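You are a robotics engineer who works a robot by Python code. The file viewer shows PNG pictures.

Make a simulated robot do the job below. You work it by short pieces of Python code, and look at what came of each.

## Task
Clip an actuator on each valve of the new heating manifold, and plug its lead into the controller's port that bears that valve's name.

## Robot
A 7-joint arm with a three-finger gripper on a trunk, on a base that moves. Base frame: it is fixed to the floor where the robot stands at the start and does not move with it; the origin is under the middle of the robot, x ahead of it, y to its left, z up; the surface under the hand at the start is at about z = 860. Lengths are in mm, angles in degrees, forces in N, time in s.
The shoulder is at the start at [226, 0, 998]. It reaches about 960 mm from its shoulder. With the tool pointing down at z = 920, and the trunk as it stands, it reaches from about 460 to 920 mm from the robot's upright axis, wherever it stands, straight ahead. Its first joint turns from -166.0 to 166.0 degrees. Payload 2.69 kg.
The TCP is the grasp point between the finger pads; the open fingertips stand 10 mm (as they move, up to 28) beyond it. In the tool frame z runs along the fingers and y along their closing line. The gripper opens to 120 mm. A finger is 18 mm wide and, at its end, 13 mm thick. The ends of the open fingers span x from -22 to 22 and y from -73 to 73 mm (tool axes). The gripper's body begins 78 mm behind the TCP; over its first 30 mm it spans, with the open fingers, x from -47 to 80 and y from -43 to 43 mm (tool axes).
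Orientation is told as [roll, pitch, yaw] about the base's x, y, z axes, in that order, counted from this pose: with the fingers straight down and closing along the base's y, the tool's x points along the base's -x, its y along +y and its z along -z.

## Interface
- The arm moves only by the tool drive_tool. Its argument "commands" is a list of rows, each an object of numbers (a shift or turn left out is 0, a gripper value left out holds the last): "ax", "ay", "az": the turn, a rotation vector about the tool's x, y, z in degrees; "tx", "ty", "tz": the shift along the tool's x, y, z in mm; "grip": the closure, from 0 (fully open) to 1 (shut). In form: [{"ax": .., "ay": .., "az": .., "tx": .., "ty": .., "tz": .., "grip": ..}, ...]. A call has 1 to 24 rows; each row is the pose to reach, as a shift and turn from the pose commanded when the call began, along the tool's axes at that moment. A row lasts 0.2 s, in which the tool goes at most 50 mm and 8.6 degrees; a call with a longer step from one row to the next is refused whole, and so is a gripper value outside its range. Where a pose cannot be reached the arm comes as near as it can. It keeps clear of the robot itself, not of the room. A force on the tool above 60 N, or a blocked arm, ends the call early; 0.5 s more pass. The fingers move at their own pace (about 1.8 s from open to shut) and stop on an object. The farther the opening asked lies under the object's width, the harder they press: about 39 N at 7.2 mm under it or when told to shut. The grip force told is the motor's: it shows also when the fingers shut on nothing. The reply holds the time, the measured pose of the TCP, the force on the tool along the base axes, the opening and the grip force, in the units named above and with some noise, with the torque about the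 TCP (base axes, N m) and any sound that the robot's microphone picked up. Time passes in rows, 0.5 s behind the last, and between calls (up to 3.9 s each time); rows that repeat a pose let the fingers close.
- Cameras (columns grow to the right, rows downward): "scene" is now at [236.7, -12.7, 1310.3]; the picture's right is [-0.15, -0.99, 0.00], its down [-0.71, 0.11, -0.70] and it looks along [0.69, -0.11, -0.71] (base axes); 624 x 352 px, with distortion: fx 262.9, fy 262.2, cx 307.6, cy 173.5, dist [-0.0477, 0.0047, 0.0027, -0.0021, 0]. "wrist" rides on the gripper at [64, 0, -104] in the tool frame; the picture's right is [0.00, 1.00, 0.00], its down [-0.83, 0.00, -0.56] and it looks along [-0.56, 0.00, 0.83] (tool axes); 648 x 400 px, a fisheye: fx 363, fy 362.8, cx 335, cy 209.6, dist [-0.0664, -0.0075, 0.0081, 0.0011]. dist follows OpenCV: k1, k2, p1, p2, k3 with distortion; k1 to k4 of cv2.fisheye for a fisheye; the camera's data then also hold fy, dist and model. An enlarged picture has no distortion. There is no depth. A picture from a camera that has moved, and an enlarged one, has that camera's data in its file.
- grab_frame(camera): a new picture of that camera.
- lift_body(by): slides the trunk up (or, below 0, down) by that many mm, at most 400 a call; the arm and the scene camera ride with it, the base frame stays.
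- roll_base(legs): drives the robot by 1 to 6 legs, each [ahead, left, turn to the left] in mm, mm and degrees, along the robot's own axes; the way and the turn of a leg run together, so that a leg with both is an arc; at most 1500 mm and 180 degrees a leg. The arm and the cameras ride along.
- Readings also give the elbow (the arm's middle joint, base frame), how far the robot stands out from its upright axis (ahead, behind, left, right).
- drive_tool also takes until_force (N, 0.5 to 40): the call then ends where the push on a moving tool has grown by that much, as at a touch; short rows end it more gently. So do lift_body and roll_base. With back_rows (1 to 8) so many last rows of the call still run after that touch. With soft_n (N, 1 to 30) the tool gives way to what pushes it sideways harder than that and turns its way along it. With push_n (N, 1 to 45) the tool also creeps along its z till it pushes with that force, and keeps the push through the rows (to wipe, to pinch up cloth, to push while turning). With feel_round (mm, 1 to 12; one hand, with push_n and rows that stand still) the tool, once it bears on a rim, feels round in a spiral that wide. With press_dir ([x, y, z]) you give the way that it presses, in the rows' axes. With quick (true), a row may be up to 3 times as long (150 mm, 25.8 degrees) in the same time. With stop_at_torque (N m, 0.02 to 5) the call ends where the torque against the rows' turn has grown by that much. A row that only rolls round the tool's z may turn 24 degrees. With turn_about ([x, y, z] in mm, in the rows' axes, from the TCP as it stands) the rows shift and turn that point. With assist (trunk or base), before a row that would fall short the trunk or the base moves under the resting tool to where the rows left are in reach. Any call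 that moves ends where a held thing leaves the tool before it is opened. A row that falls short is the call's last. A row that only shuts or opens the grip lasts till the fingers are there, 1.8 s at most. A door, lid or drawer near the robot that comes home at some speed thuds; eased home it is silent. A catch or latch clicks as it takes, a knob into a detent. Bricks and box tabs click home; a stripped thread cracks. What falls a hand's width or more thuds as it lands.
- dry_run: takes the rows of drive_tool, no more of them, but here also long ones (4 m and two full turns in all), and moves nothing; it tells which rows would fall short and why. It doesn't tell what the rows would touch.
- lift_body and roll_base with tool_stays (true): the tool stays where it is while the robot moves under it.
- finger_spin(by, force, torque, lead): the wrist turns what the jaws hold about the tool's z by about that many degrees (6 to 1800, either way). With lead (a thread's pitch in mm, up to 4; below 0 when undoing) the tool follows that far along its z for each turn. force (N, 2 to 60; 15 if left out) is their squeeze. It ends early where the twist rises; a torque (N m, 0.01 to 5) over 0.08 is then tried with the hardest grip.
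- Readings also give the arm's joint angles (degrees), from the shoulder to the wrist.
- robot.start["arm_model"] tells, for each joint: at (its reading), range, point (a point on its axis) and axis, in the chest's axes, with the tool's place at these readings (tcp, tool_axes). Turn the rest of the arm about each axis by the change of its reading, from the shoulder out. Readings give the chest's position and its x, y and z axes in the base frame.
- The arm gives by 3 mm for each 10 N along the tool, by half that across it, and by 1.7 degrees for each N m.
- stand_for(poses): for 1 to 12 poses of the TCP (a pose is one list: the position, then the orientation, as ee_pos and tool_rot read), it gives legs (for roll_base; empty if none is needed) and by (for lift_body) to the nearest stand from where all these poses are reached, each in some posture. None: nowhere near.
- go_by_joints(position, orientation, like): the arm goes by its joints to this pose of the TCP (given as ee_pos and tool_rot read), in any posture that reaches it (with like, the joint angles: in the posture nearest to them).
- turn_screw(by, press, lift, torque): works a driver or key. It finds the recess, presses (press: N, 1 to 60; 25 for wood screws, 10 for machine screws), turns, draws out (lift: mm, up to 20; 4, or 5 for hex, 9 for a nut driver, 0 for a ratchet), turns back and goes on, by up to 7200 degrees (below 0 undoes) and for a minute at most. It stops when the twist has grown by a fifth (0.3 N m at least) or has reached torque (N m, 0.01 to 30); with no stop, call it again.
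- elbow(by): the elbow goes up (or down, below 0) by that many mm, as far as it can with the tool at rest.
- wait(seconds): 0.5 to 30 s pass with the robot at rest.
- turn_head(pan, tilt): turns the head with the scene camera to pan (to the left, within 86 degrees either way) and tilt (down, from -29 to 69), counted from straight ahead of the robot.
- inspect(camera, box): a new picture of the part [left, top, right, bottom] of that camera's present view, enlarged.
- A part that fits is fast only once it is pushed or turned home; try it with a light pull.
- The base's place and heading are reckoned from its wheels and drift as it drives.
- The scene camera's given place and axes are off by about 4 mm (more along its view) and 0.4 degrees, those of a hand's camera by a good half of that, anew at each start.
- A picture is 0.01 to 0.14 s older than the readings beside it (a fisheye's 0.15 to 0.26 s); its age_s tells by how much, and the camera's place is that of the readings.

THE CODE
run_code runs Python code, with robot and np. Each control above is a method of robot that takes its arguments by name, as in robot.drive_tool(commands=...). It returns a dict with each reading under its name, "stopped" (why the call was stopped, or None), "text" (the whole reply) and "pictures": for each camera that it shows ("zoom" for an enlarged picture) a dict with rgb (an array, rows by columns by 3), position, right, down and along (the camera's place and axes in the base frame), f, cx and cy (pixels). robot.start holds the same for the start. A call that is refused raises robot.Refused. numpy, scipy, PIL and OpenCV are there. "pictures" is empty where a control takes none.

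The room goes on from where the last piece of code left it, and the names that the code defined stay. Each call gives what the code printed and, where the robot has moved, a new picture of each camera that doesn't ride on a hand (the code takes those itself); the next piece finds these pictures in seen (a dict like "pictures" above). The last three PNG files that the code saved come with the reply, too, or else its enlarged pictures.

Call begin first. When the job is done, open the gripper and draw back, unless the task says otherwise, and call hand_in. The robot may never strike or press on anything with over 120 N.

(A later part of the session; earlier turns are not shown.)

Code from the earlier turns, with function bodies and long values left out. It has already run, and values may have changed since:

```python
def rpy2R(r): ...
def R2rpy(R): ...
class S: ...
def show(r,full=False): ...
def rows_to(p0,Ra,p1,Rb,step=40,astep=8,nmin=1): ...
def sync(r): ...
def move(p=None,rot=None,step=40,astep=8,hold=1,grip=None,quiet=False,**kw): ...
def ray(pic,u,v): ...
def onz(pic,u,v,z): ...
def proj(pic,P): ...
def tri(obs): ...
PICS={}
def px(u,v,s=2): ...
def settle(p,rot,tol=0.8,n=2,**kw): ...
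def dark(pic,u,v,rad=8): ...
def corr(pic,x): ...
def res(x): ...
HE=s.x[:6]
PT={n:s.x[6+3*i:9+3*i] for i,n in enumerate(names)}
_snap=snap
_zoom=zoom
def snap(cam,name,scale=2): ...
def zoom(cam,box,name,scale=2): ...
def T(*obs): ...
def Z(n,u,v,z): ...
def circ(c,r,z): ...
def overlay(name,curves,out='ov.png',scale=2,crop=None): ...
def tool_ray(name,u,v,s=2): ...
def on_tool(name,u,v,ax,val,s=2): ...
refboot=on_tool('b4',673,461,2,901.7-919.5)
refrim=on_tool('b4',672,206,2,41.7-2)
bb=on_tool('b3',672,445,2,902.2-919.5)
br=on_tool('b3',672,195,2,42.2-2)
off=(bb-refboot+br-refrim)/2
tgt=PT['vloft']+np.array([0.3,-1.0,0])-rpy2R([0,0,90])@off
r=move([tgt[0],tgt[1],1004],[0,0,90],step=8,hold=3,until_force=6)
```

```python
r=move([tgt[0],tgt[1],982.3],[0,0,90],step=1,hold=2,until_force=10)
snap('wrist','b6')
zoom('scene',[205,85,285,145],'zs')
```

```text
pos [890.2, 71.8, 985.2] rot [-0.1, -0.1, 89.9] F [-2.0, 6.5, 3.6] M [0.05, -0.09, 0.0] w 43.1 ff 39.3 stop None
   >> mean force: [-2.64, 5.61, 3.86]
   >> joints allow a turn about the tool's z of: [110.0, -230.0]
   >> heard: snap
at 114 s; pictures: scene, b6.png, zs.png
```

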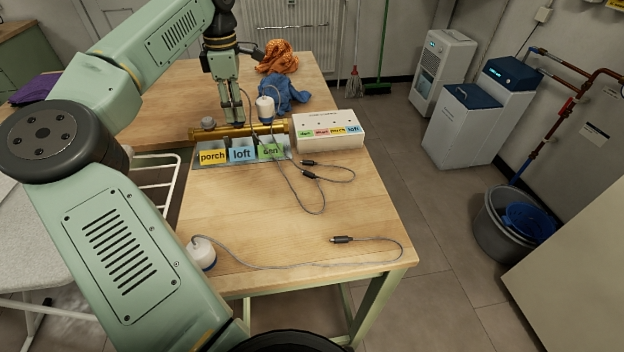

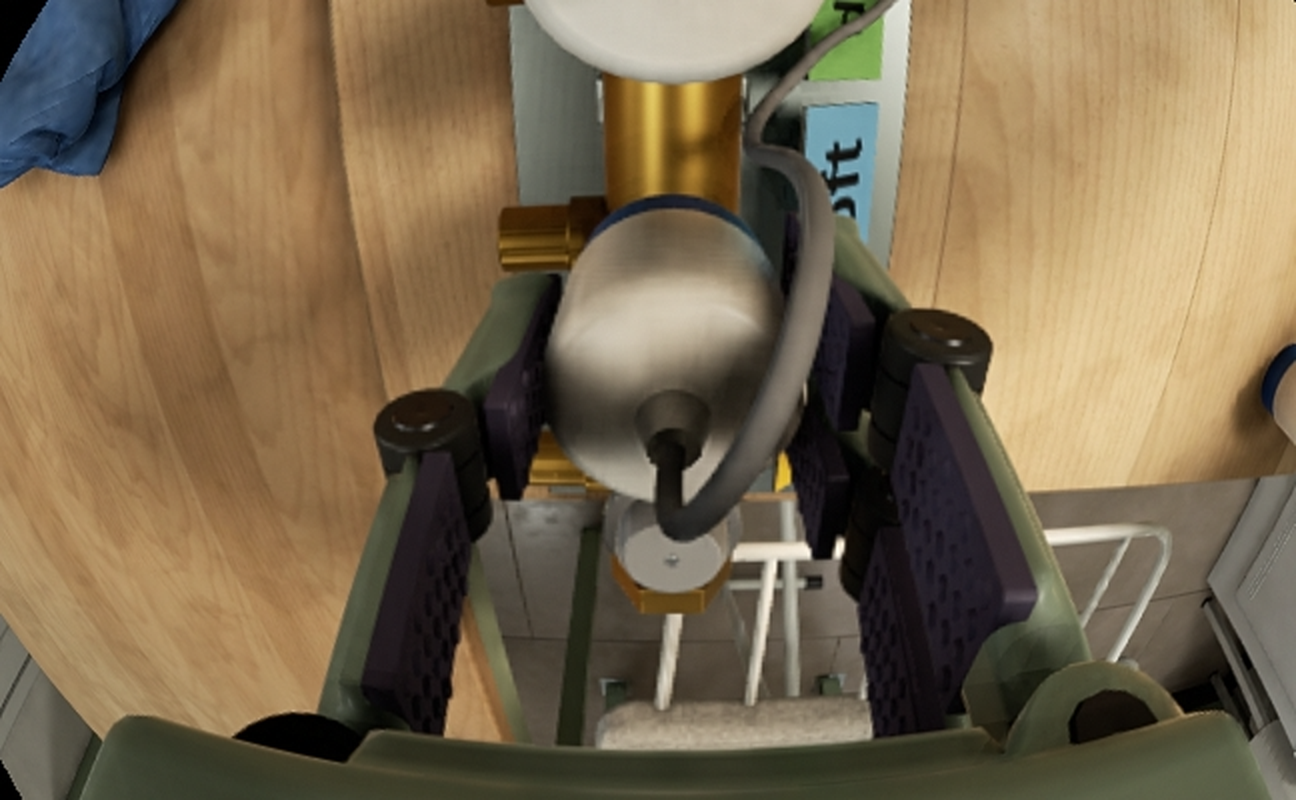

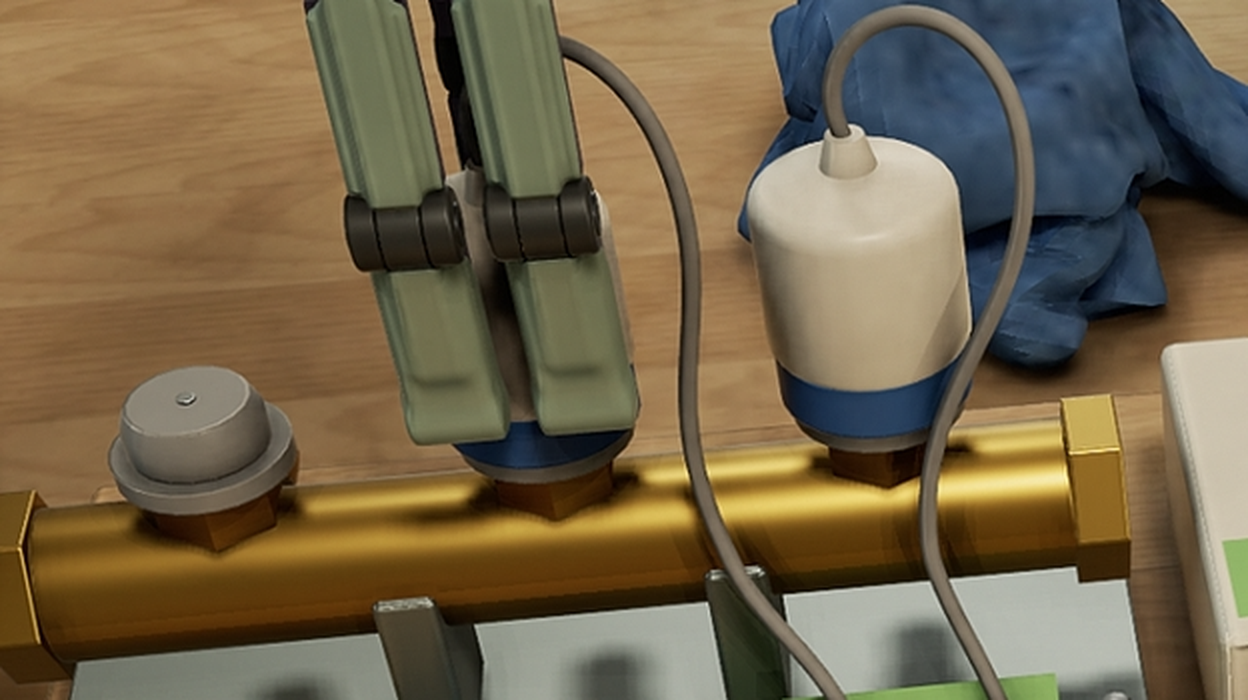

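```python
def pull_test(dz=(-3,7.5)):
    z0=S.last['ee_pos'][2]
    r=move(S.p+[0,0,dz[0]],step=1,hold=2,until_force=12)
    r=move([S.p[0],S.p[1],z0],step=1,hold=1,quiet=True)
    r=move([S.p[0],S.p[1],z0+3],step=0.7,hold=3)
    ok=r['ee_pos'][2]<z0+0.7
    r=move([S.p[0],S.p[1],z0],step=1,hold=2)
    return ok
S.p[:2]=[890.2,71.5]
ok=pull_test(); print(ok)
if ok:
    r=move(grip=0.45,hold=4); sync(r)
    r=move(S.p+[0,0,100],step=8,hold=2,until_force=6)
for n in ['b2','b3','b4','b5','b6','a2','g5']:
    p=PICS[n]; print(n,p['tR'].T@(p['position']-p['tp']),p['tR'].T@p['along']*100,p['age_s'])
r=robot.grab_frame(camera='wrist'); print(r['text'],r.keys())
```

```text
pos [890.2, 71.8, 985.2] rot [-0.2, -0.1, 89.9] F [-0.5, 5.9, 12.0] M [0.08, 0.0, -0.05] w 43.1 ff 38.7 stop None
   >> mean force: [-0.25, 5.96, 11.75]
   >> joints allow a turn about the tool's z of: [110.0, -230.0]
pos [890.3, 71.7, 985.2] rot [0.1, -0.3, 89.8] F [-7.9, 5.8, -6.1] M [0.07, 0.18, -0.05] w 43.1 ff 39.0 stop None
   >> mean force: [-7.87, 4.95, -7.94]
   >> joints allow a turn about the tool's z of: [110.0, -240.0]
pos [890.3, 71.7, 985.2] rot [0.1, -0.3, 89.8] F [-2.4, 5.1, -0.7] M [0.13, -0.02, -0.01] w 43.1 ff 38.6 stop None
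   >> mean force: [-3.45, 4.47, -1.57]
   >> joints allow a turn about the tool's z of: [110.0, -230.0]
True
pos [890.2, 71.8, 985.2] rot [0.1, -0.3, 89.8] F [-0.1, 0.1, 0.6] M [0.01, -0.01, 0.0] w 66.1 ff 0.1 stop None
   >> mean force: [-0.21, 0.02, 0.04]
   >> joints allow a turn about the tool's z of: [110.0, -240.0]
pos [891.8, 69.6, 1086.1] rot [0.1, -0.3, 89.8] F [0.3, -0.5, -0.2] M [-0.03, -0.01, 0.0] w 66.1 ff 0.0 stop None
   >> mean force: [-0.27, -0.08, -0.19]
   >> joints allow a turn about the tool's z of: [100.0, -240.0]
b2 [  64.72   -1.51 -104.7 ] [-55.96   0.5   82.88] 0.254
b3 [  62.14    0.75 -104.41] [-55.69   0.6   83.05] 0.233
b4 [  64.52   -0.63 -103.  ] [-55.83   0.56  82.97] 0.241
b5 [  64.42    0.14 -104.11] [-55.96   0.35  82.88] 0.229
b6 [  63.73    0.47 -105.42] [-55.92   0.29  82.91] 0.233
a2 [  62.43   -0.21 -104.02] [-55.91   0.61  82.9 ] 0.238
g5 [  62.92   -1.11 -105.51] [-55.93   0.38  82.9 ] 0.25
taken dict_keys(['stopped', 'text', 'taken', 'pictures'])
at 127 s; pictures: scene
```

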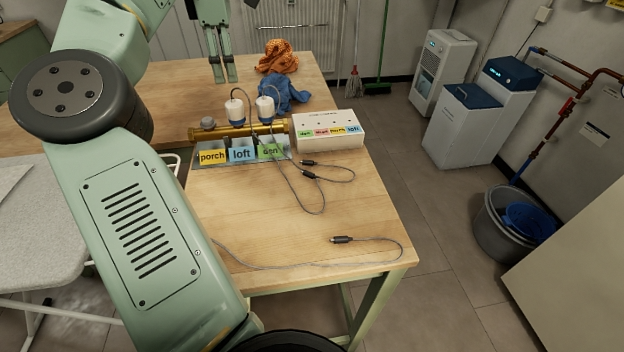

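```python
sa=0.5556; ca=np.sqrt(1-sa*sa)
MC=np.array([[0,1,0],[-ca,0,-sa],[-sa,0,ca]]).T   # camera axes in the tool frame
CP=np.array([64,0,-104.])
def toolpose(p):
    M=np.stack([p['right'],p['down'],p['along']],1); U,_,Vt=np.linalg.svd(M@MC.T); R=U@Vt
    return np.array(p['position'])-R@CP,R
def snap(cam,name,scale=2):
    p=_snap(cam,name,scale)
    if cam=='wrist':
        tp,tR=toolpose(p); p=corr(p,HE); p['tp'],p['tR']=tp,tR
    PICS[name]=p; return p
def zoom(cam,box,name,scale=2):
    p=_zoom(cam,box,name,scale)
    if cam=='wrist':
        tp,tR=toolpose(p); p=corr(p,HE); p['tp'],p['tR']=tp,tR
    PICS[name]=p; return p
def where():
    return toolpose(robot.grab_frame(camera='wrist')['pictures']['wrist'])
def csync():
    S.p,S.R=where()
def rep():
    tp,tR=where(); print('cmd',S.p,R2rpy(S.R),'cam',tp,R2rpy(tR),'read',S.last['ee_pos'],S.last['tool_rot'])
rep(); rep(); csync()
move([780,140,1085],[0,0,90],hold=2,quiet=True); rep()
print(robot.dry_run(commands=rows_to(S.p,S.R,[566,134,1000],rpy2R([0,0,90]),step=60))['text'])
print(robot.dry_run(commands=rows_to(S.p,S.R,[566,134,902],rpy2R([0,0,90]),step=60))['text'])
```

```text
cmd [ 890.2   71.8 1085.2] [ 0.1 -0.3 89.8] cam [ 891.51   69.06 1086.85] [-0.05 -0.31 90.15] read [891.8, 69.6, 1086.1] [0.1, -0.3, 89.8]
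cmd [ 890.2   71.8 1085.2] [ 0.1 -0.3 89.8] cam [ 891.51   69.06 1086.85] [-0.05 -0.31 90.15] read [891.8, 69.6, 1086.1] [0.1, -0.3, 89.8]
cmd [ 780.  140. 1085.] [ 0.  0. 90.] cam [ 780.82  139.36 1084.61] [ 0.07  0.08 90.04] read [781.5, 139.8, 1083.7] [0.1, 0.1, 89.9]
every row is in reach
every row is in reach
at 129 s; pictures: scene
```

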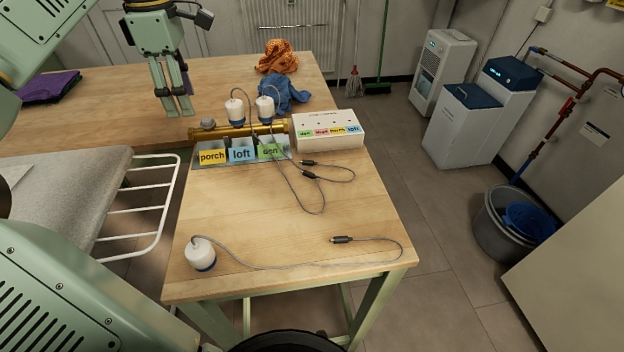

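```python
move([600,134,1030],[0,0,90],hold=0,quiet=True)
r=move([566,134.3,985],[0,0,90],step=15,hold=2); print(r['joint angles'],r['elbow']); rep()
r=move([566,134.3,950],[0,0,90],step=10,hold=3,until_force=6); rep()
snap('wrist','b1')
overlay('b1',[circ([566,134.3],22,860),circ([566,134.3],22,906)],'b1.png',2)
```

```text
pos [566.7, 136.4, 984.9] rot [0.0, 0.1, 89.9] F [0.3, 0.1, 0.3] M [-0.02, 0.0, 0.02] w 66.1 ff 0.0 stop None
   >> mean force: [-0.42, 0.31, -0.28]
   >> joints allow a turn about the tool's z of: [130.0, -20.0]
[-98.9, 107.0, 56.2, 130.0, 54.4, 102.6, 49.7] [286.1, 337.1, 1121.7]
cmd [566.  134.3 985. ] [ 0.  0. 90.] cam [565.67 136.23 985.63] [ 0.09  0.15 90.07] read [566.7, 136.4, 984.9] [0.0, 0.1, 89.9]
pos [565.9, 136.7, 949.2] rot [0.1, 0.1, 89.9] F [-0.6, 0.4, -0.4] M [-0.01, 0.02, -0.03] w 66.1 ff 0.1 stop None
   >> mean force: [-0.3, -0.05, -0.18]
   >> joints allow a turn about the tool's z of: [130.0, -30.0]
cmd [566.  134.3 950. ] [ 0.  0. 90.] cam [566.6  135.58 951.59] [ 0.17  0.01 90.16] read [565.9, 136.7, 949.2] [0.1, 0.1, 89.9]
at 134 s; pictures: scene, b1.png
```

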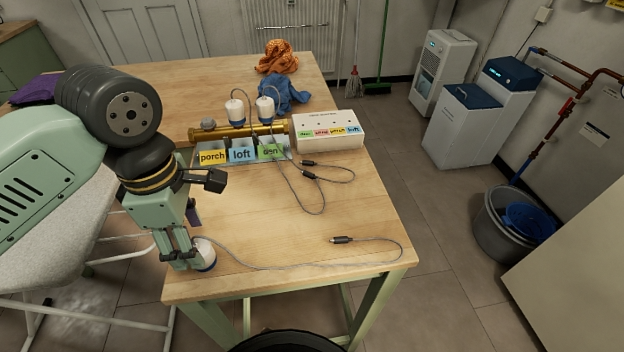

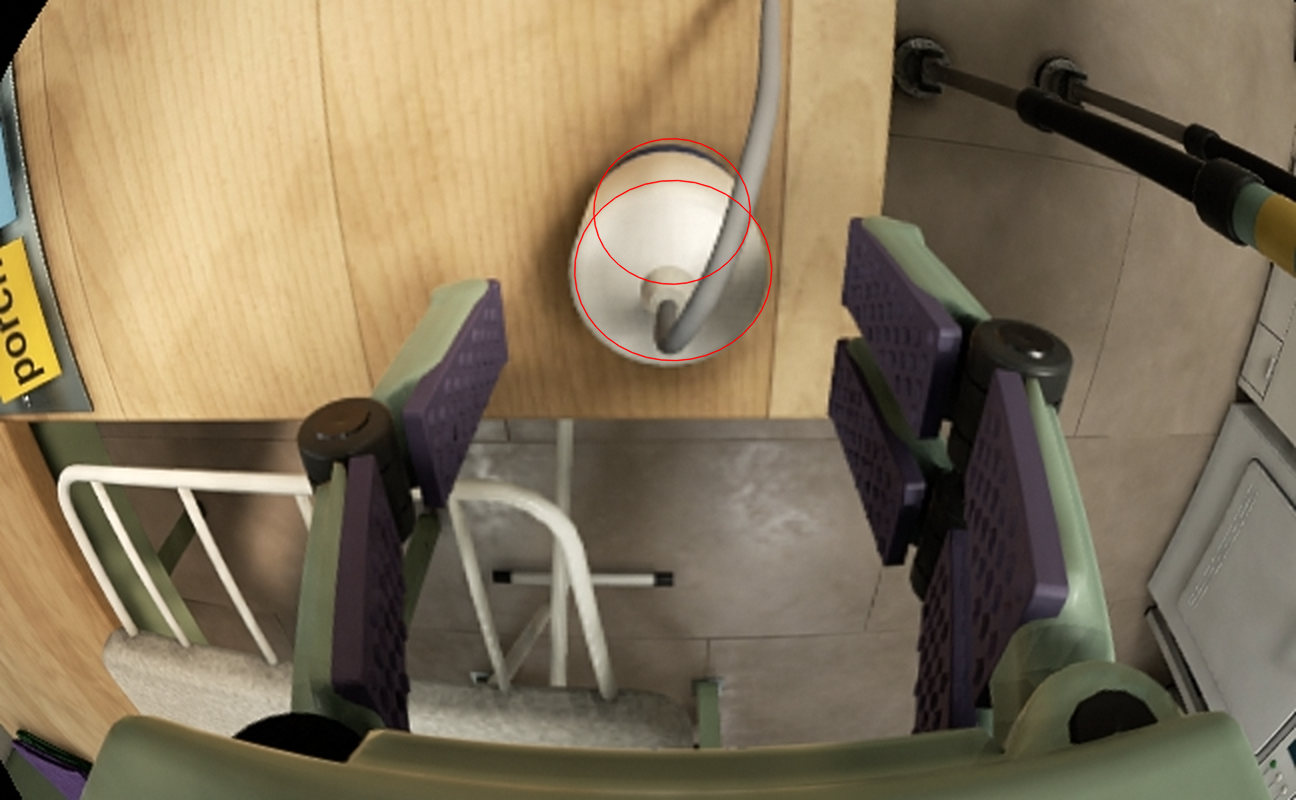

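```python
csync()
r=move([566.5,134.5,902],[0,0,90],step=8,hold=3,until_force=6)
if not r['stopped']:
    r=move(grip=0.58,hold=2,quiet=True); r=move(grip=0.75,hold=4)
    snap('wrist','b3'); rep()
    move([566.5,134.5,960],step=15,hold=0,quiet=True)
    move([600,200,1010],step=12,hold=0,quiet=True)
    r=move([620,260,1030],step=10,hold=2); print(r['elbow'])
    zoom('scene',[170,130,410,290],'zs')
```

```text
pos [565.7, 134.9, 900.1] rot [0.1, 0.1, 89.9] F [-0.1, -1.1, -0.3] M [0.02, -0.03, 0.0] w 66.1 ff 0.0 stop None
   >> mean force: [0.13, 0.0, -0.27]
   >> joints allow a turn about the tool's z of: [130.0, -50.0]
pos [565.7, 134.9, 900.2] rot [0.1, 0.1, 89.5] F [-0.8, 0.3, 0.8] M [0.04, -0.02, 0.0] w 43.3 ff 38.0 stop None
   >> mean force: [0.04, -0.08, 0.29]
   >> joints allow a turn about the tool's z of: [130.0, -50.0]
cmd [566.5 134.5 902. ] [-0. -0. 90.] cam [566.05 135.76 899.21] [ 0.12  0.08 89.59] read [565.7, 134.9, 900.2] [0.1, 0.1, 89.5]
pos [620.1, 260.3, 1027.4] rot [0.2, 0.1, 89.4] F [-0.1, -0.1, -1.3] M [0.03, 0.0, -0.01] w 43.3 ff 38.9 stop None
   >> mean force: [0.13, -0.06, -0.55]
   >> joints allow a turn about the tool's z of: [100.0, -10.0]
[289.7, 333.8, 1132.9]
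at 145 s; pictures: scene, b3.png, zs.png
```

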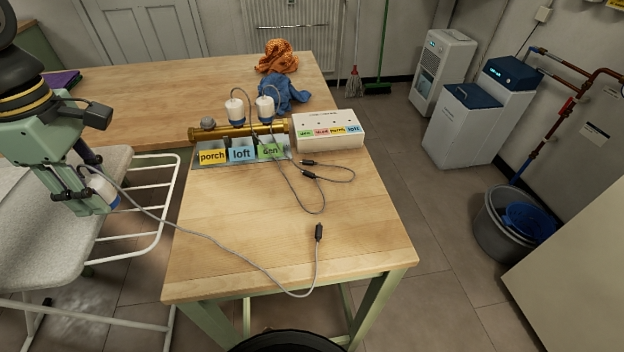

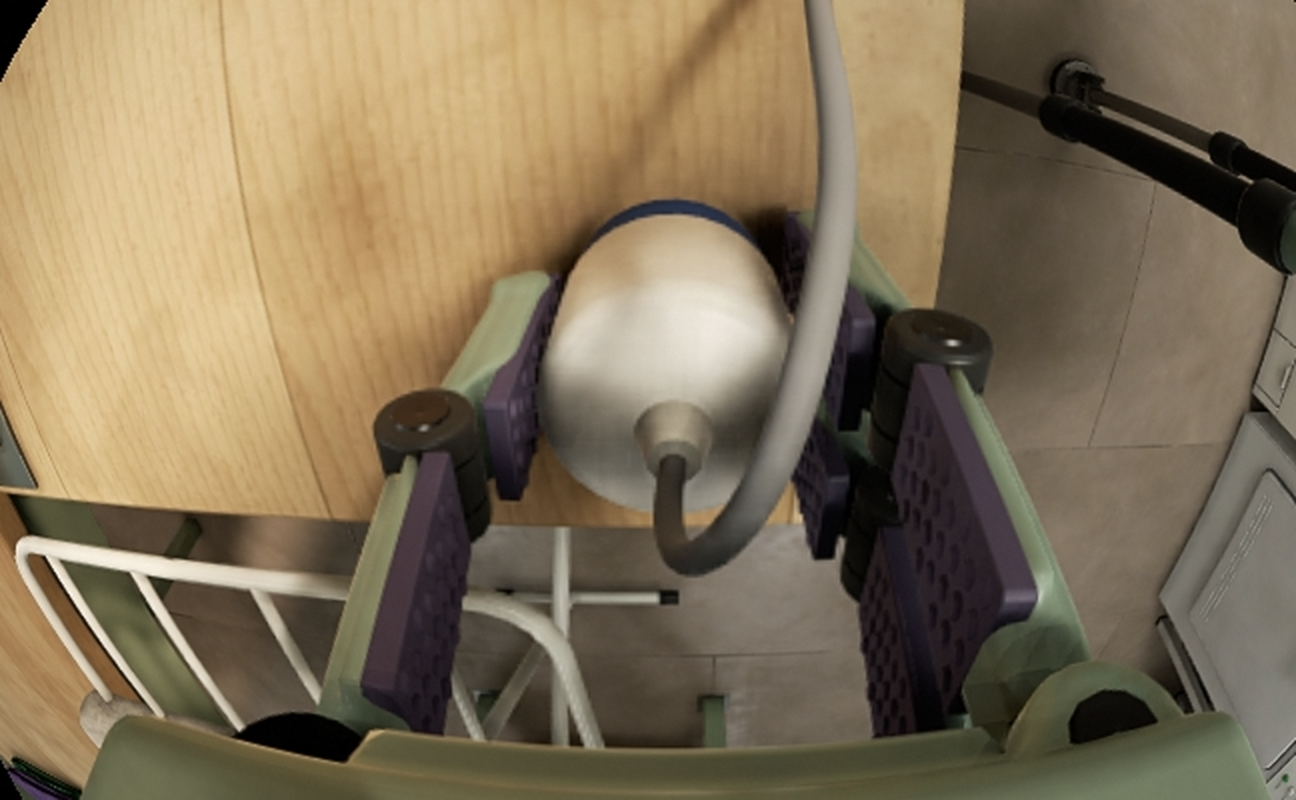

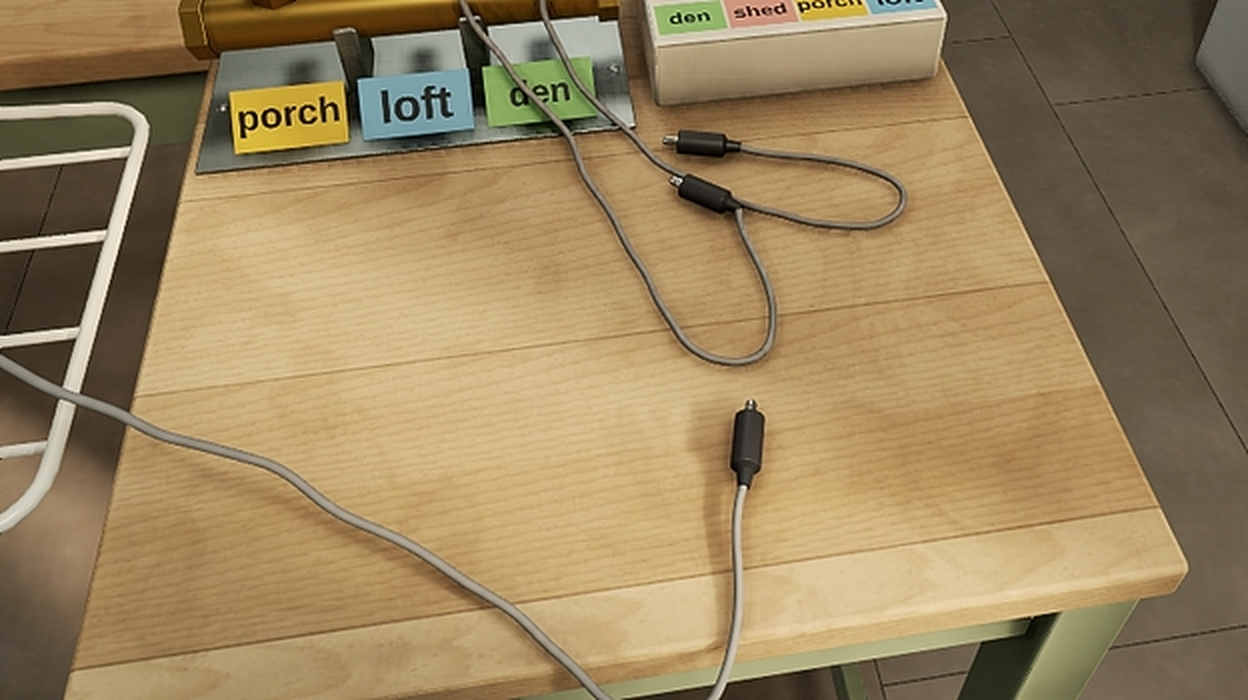

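```python
r=move([690,310,1030],step=8,hold=2); print(r['elbow'])
zoom('scene',[170,140,410,310],'zs')
```

```text
pos [689.9, 310.1, 1028.0] rot [0.2, 0.1, 89.3] F [-0.8, -1.2, -2.4] M [-0.01, -0.03, 0.04] w 43.3 ff 39.2 stop None
   >> mean force: [0.09, 0.26, -1.52]
   >> joints allow a turn about the tool's z of: [90.0, -20.0]
[354.6, 332.3, 1131.8]
at 147 s; pictures: scene, zs.png
```

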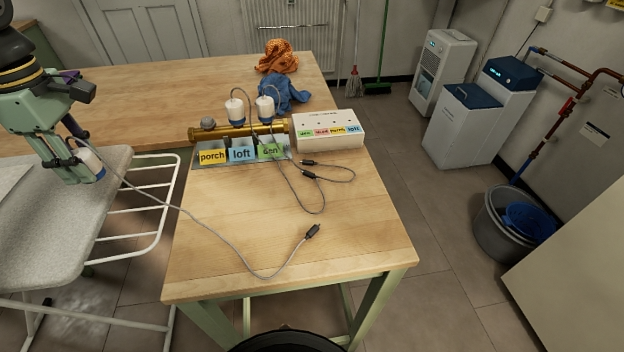

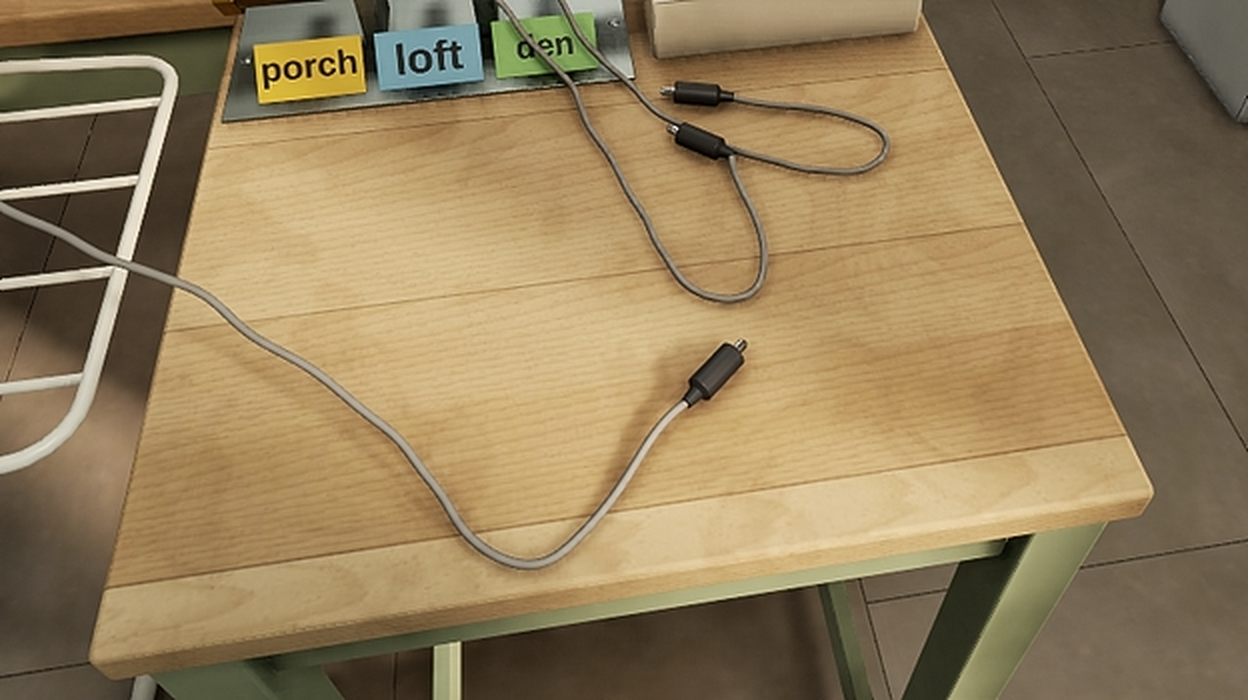

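```python
move([790,270,1020],[0,0,90],step=8,hold=0,quiet=True)
move([870,190,1010],step=8,hold=0,quiet=True)
tgt=np.array([889.7,142.8])
r=move([tgt[0],tgt[1],1004],[0,0,90],step=8,hold=3,until_force=6); rep()
snap('wrist','b5')
zoom('scene',[160,90,410,290],'zs')
```

```text
pos [889.3, 140.8, 1001.4] rot [0.1, 0.1, 89.5] F [0.0, -0.6, -1.0] M [0.02, -0.04, 0.03] w 43.3 ff 38.9 stop None
   >> mean force: [-0.43, 0.18, -1.04]
   >> joints allow a turn about the tool's z of: [100.0, -240.0]
cmd [ 889.7  142.8 1004. ] [-0. -0. 90.] cam [ 887.84  140.1  1001.8 ] [ 0.18 -0.   89.59] read [889.3, 140.8, 1001.4] [0.1, 0.1, 89.5]
at 157 s; pictures: scene, b5.png, zs.png
```

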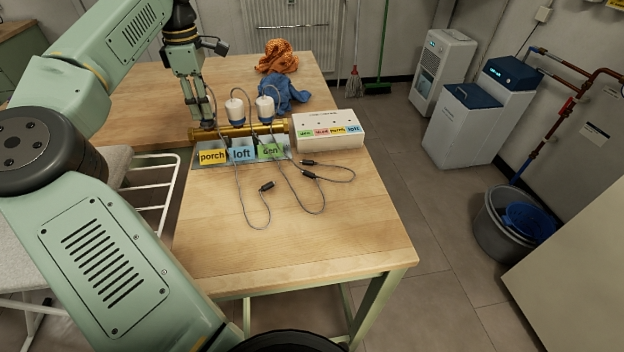

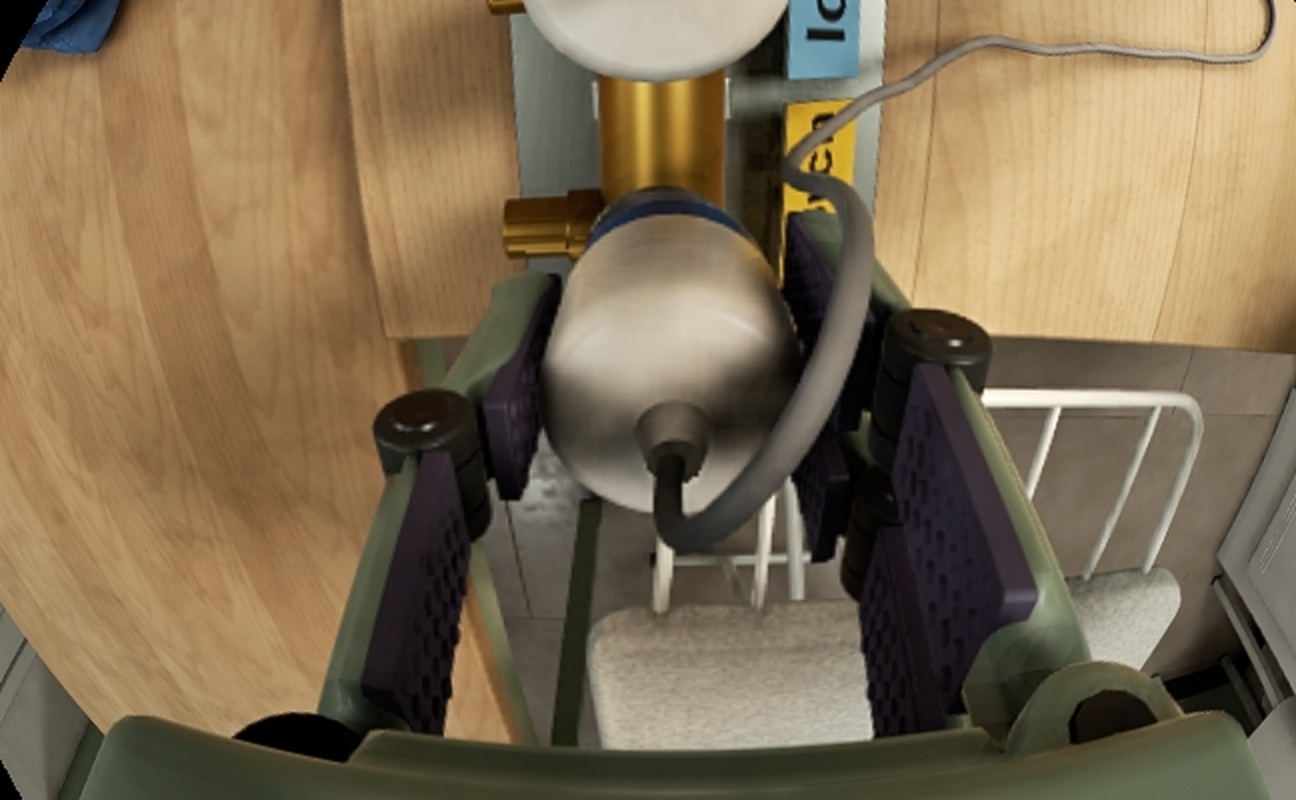

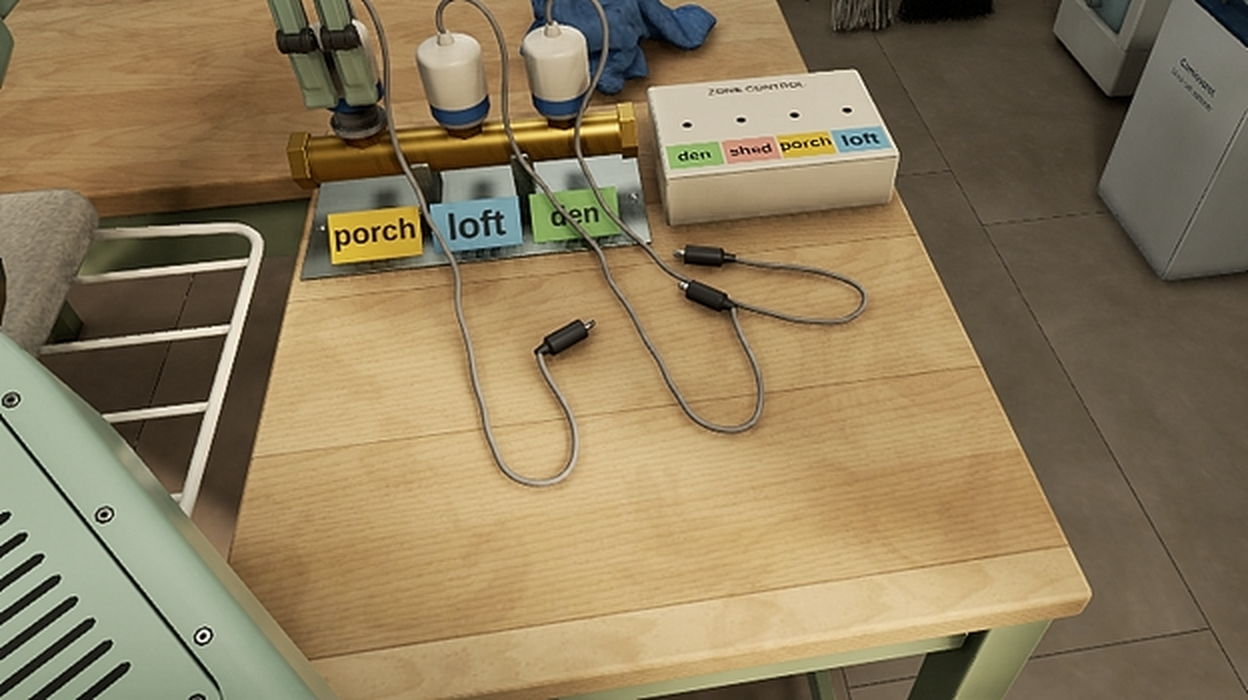

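```python
csync()
r=move([889.7,142.6,1000],[0,0,90],step=2,hold=2); rep()
r=move([889.7,142.6,980.3],[0,0,90],step=1,hold=2,until_force=10); rep()
snap('wrist','b6')
zoom('scene',[185,85,285,145],'zs')
```

```text
pos [891.6, 143.5, 999.4] rot [-0.3, 0.2, 89.9] F [-0.5, -0.2, -2.1] M [0.03, -0.02, 0.04] w 43.3 ff 38.6 stop None
   >> mean force: [0.32, -0.13, -0.92]
   >> joints allow a turn about the tool's z of: [100.0, -240.0]
cmd [ 889.7  142.6 1000. ] [ 0.  0. 90.] cam [ 890.28  144.19 1000.27] [-0.25  0.12 90.16] read [891.6, 143.5, 999.4] [-0.3, 0.2, 89.9]
pos [889.1, 143.8, 982.8] rot [0.1, 0.1, 89.9] F [-3.9, 0.2, 3.8] M [0.02, 0.22, 0.04] w 43.3 ff 39.1 stop None
   >> mean force: [-3.65, 0.38, 4.09]
   >> joints allow a turn about the tool's z of: [100.0, -240.0]
   >> heard: snap
cmd [889.7 142.6 980.3] [ 0.  0. 90.] cam [889.97 142.76 984.31] [ 0.05  0.08 90.22] read [889.1, 143.8, 982.8] [0.1, 0.1, 89.9]
at 162 s; pictures: scene, b6.png, zs.png
```

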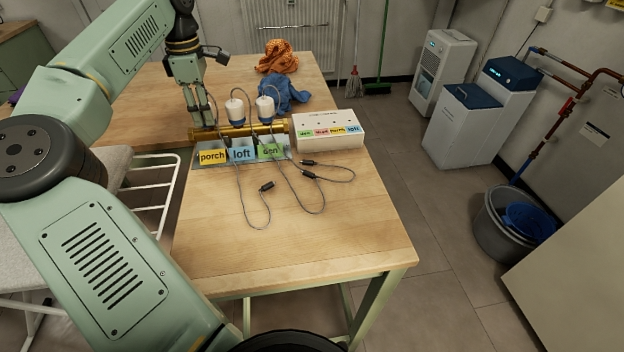

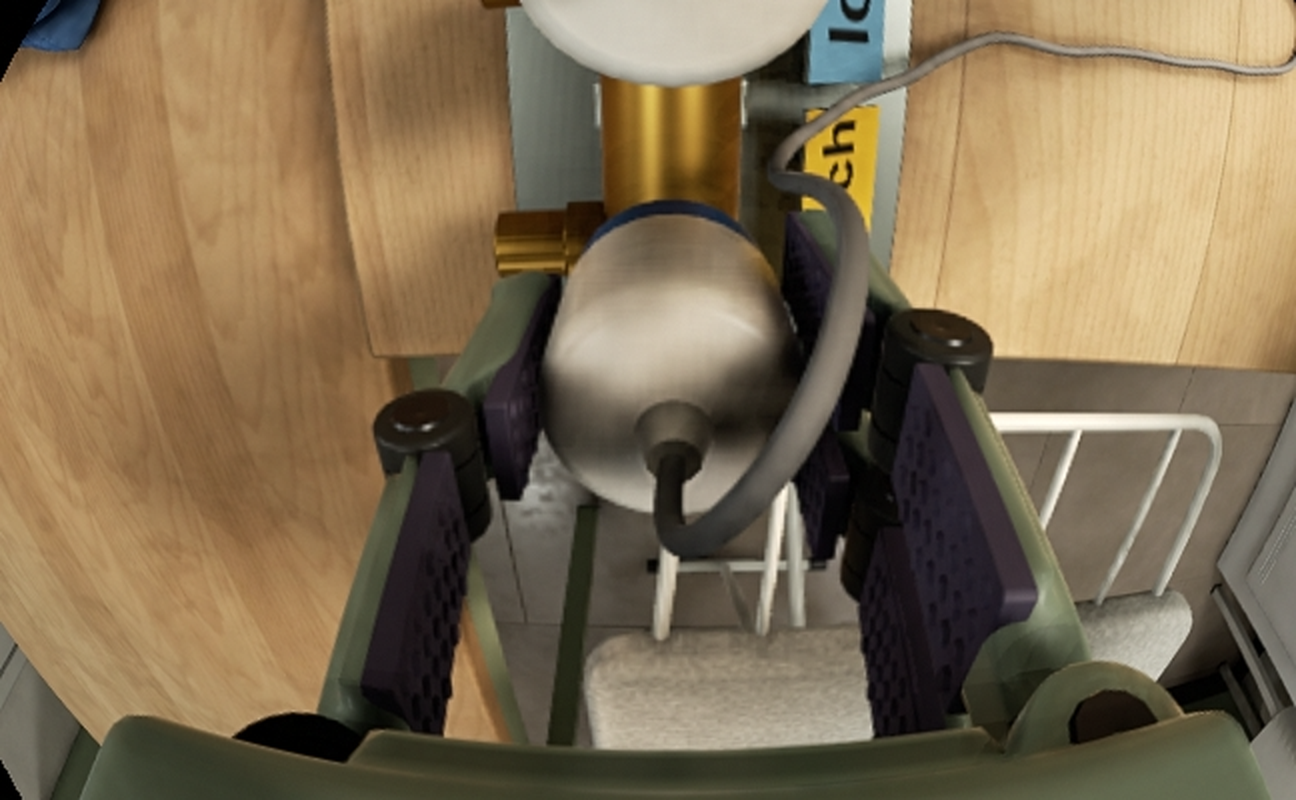

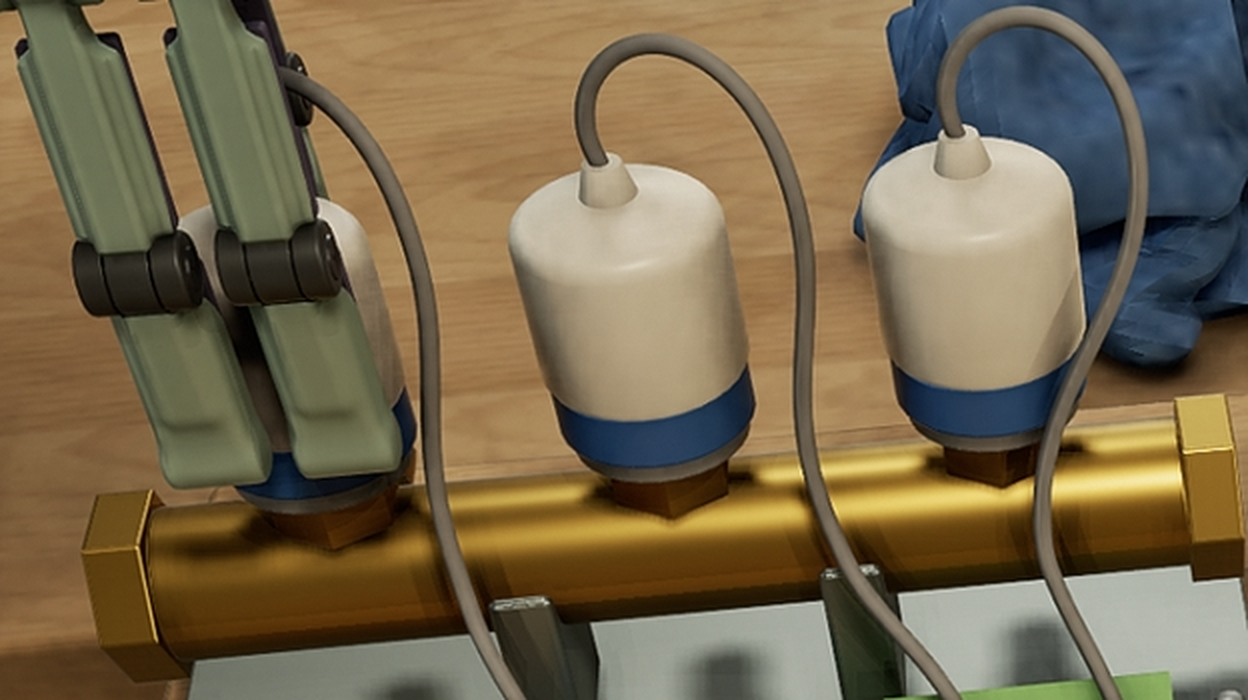

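```python
ok=pull_test(); print(ok)
if ok:
    r=move(grip=0.45,hold=4)
    r=move(S.p+[0,0,100],step=8,hold=2,until_force=6)
    move([740,0,1085],[0,0,90],hold=0,quiet=True)
    move([760,-110,980],[0,0,90],hold=3); rep()
    snap('wrist','p0')
    zoom('scene',[230,120,370,230],'zs')
```

```text
pos [889.1, 143.8, 982.8] rot [0.0, 0.1, 89.9] F [-1.9, 0.7, 9.4] M [-0.01, 0.27, -0.02] w 43.3 ff 38.6 stop None
   >> mean force: [-1.37, 0.24, 7.83]
   >> joints allow a turn about the tool's z of: [100.0, -240.0]
pos [889.1, 143.8, 982.8] rot [0.1, 0.2, 89.9] F [-5.4, -0.9, -7.5] M [0.02, 0.07, 0.0] w 43.3 ff 38.8 stop None
   >> mean force: [-4.64, -0.34, -7.61]
   >> joints allow a turn about the tool's z of: [100.0, -240.0]
pos [889.1, 143.8, 982.8] rot [0.0, 0.2, 89.9] F [-0.4, -1.6, -3.5] M [0.03, 0.19, 0.02] w 43.3 ff 38.7 stop None
   >> mean force: [-0.99, -2.83, -2.51]
   >> joints allow a turn about the tool's z of: [100.0, -240.0]
True
pos [890.5, 143.2, 982.3] rot [0.0, 0.2, 89.9] F [0.7, 0.7, -0.6] M [-0.01, -0.01, -0.01] w 66.4 ff 0.1 stop None
   >> mean force: [0.21, -0.31, -0.36]
   >> joints allow a turn about the tool's z of: [100.0, -240.0]
pos [891.0, 142.0, 1083.6] rot [0.0, 0.2, 89.9] F [-1.1, 0.1, -0.5] M [0.01, 0.01, 0.01] w 66.4 ff 0.0 stop None
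   >> mean force: [-0.11, -0.08, -0.01]
   >> joints allow a turn about the tool's z of: [90.0, -250.0]
pos [761.9, -107.6, 982.8] rot [0.1, 0.1, 89.9] F [0.1, -1.0, 0.5] M [-0.01, 0.02, 0.01] w 66.4 ff 0.1 stop None
   >> mean force: [0.27, -0.63, -0.57]
   >> joints allow a turn about the tool's z of: [150.0, -200.0]
cmd [ 760. -110.  980.] [ 0.  0. 90.] cam [ 760.71 -108.11  983.57] [ 0.02  0.12 90.14] read [761.9, -107.6, 982.8] [0.1, 0.1, 89.9]
at 178 s; pictures: scene, p0.png, zs.png
```

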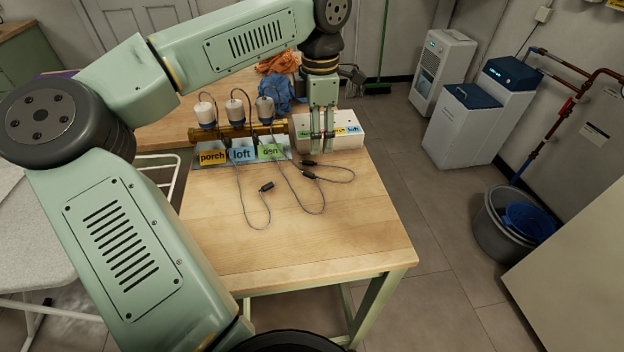

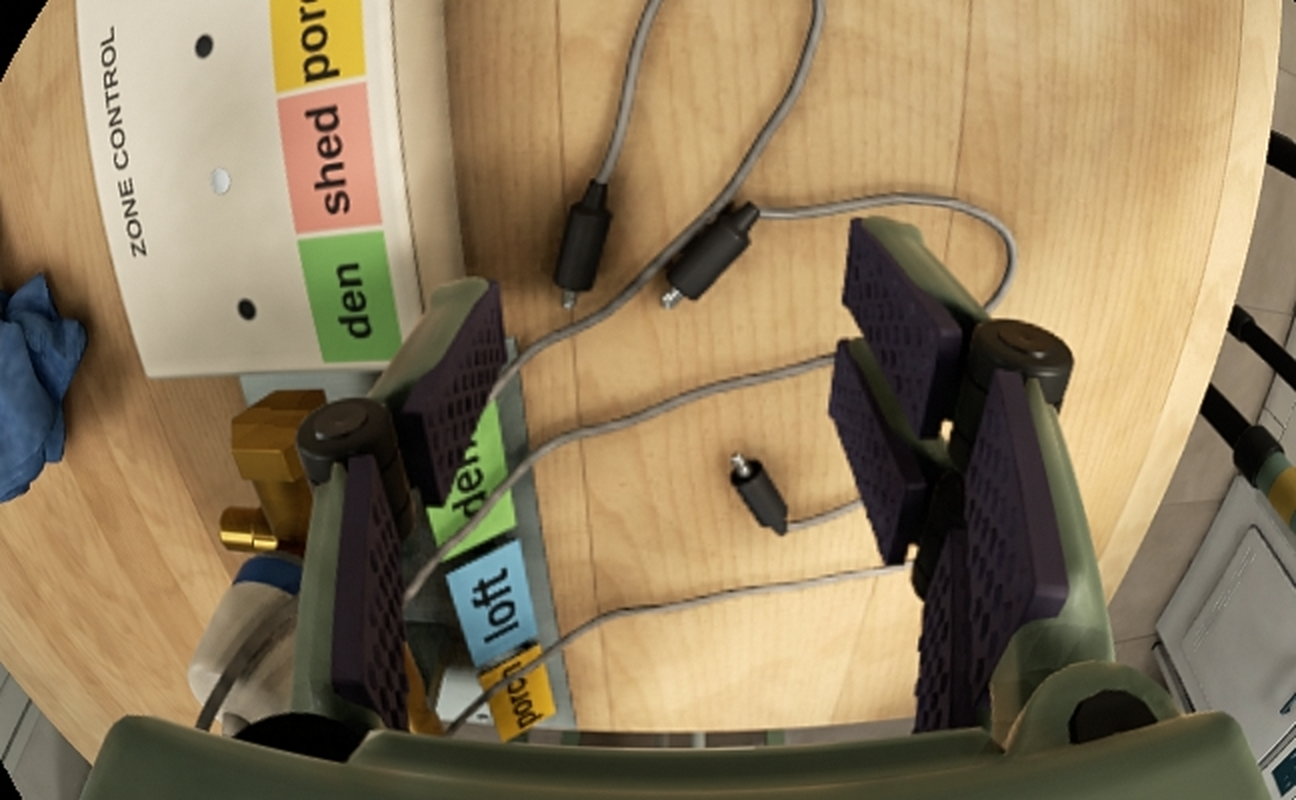

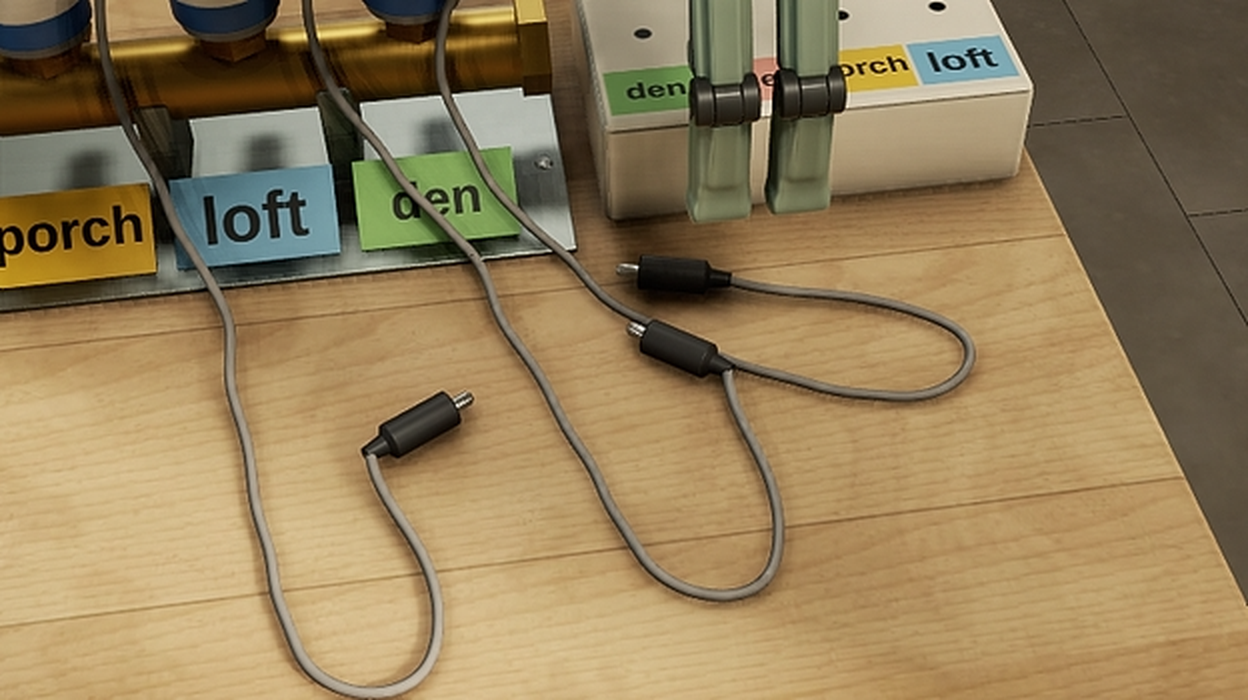

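```python
csync()
for n,pts in dict(C=[(568,308),(572,287),(590,208),(598,183)],B=[(665,306),(683,287),(735,225),(753,205)],A=[(736,455),(745,472),(783,530)],leadC=[(540,348),(600,315),(650,273),(700,225)]).items():
    print(n,[Z('p0',u,v,867 if n!='leadC' else 862)[:2] for u,v in pts])
move(grip=0.8,hold=3,quiet=True)
r=move([787,-100,925],[0,0,82],step=15,hold=3,until_force=5); rep()
snap('wrist','p1')
zoom('wrist',[270,60,410,200],'p1z')
```

```text
C [array([794.94, -68.25]), array([793.14, -75.99]), array([ 786.06, -103.63]), array([ 783.27, -112.  ])]
B [array([762.24, -68.8 ]), array([756.32, -75.8 ]), array([739.98, -97.91]), array([ 734.51, -104.9 ])]
A [array([735.2 ,  -7.02]), array([731.21,   1.19]), array([713.05,  32.03])]
leadC [array([806.81, -50.31]), array([784.68, -63.11]), array([767.3 , -78.77]), array([750.94, -96.04])]
pos [788.1, -100.1, 922.0] rot [0.1, 0.2, 81.9] F [0.2, -0.6, 0.3] M [-0.01, 0.01, 0.01] w 23.8 ff 0.0 stop None
   >> mean force: [0.32, 0.22, -0.1]
   >> joints allow a turn about the tool's z of: [130.0, -210.0]
cmd [ 787. -100.  925.] [ 0.  0. 82.] cam [787.79 -99.93 924.48] [ 0.01  0.19 82.23] read [788.1, -100.1, 922.0] [0.1, 0.2, 81.9]
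at 183 s; pictures: scene, p1.png, p1z.png
```

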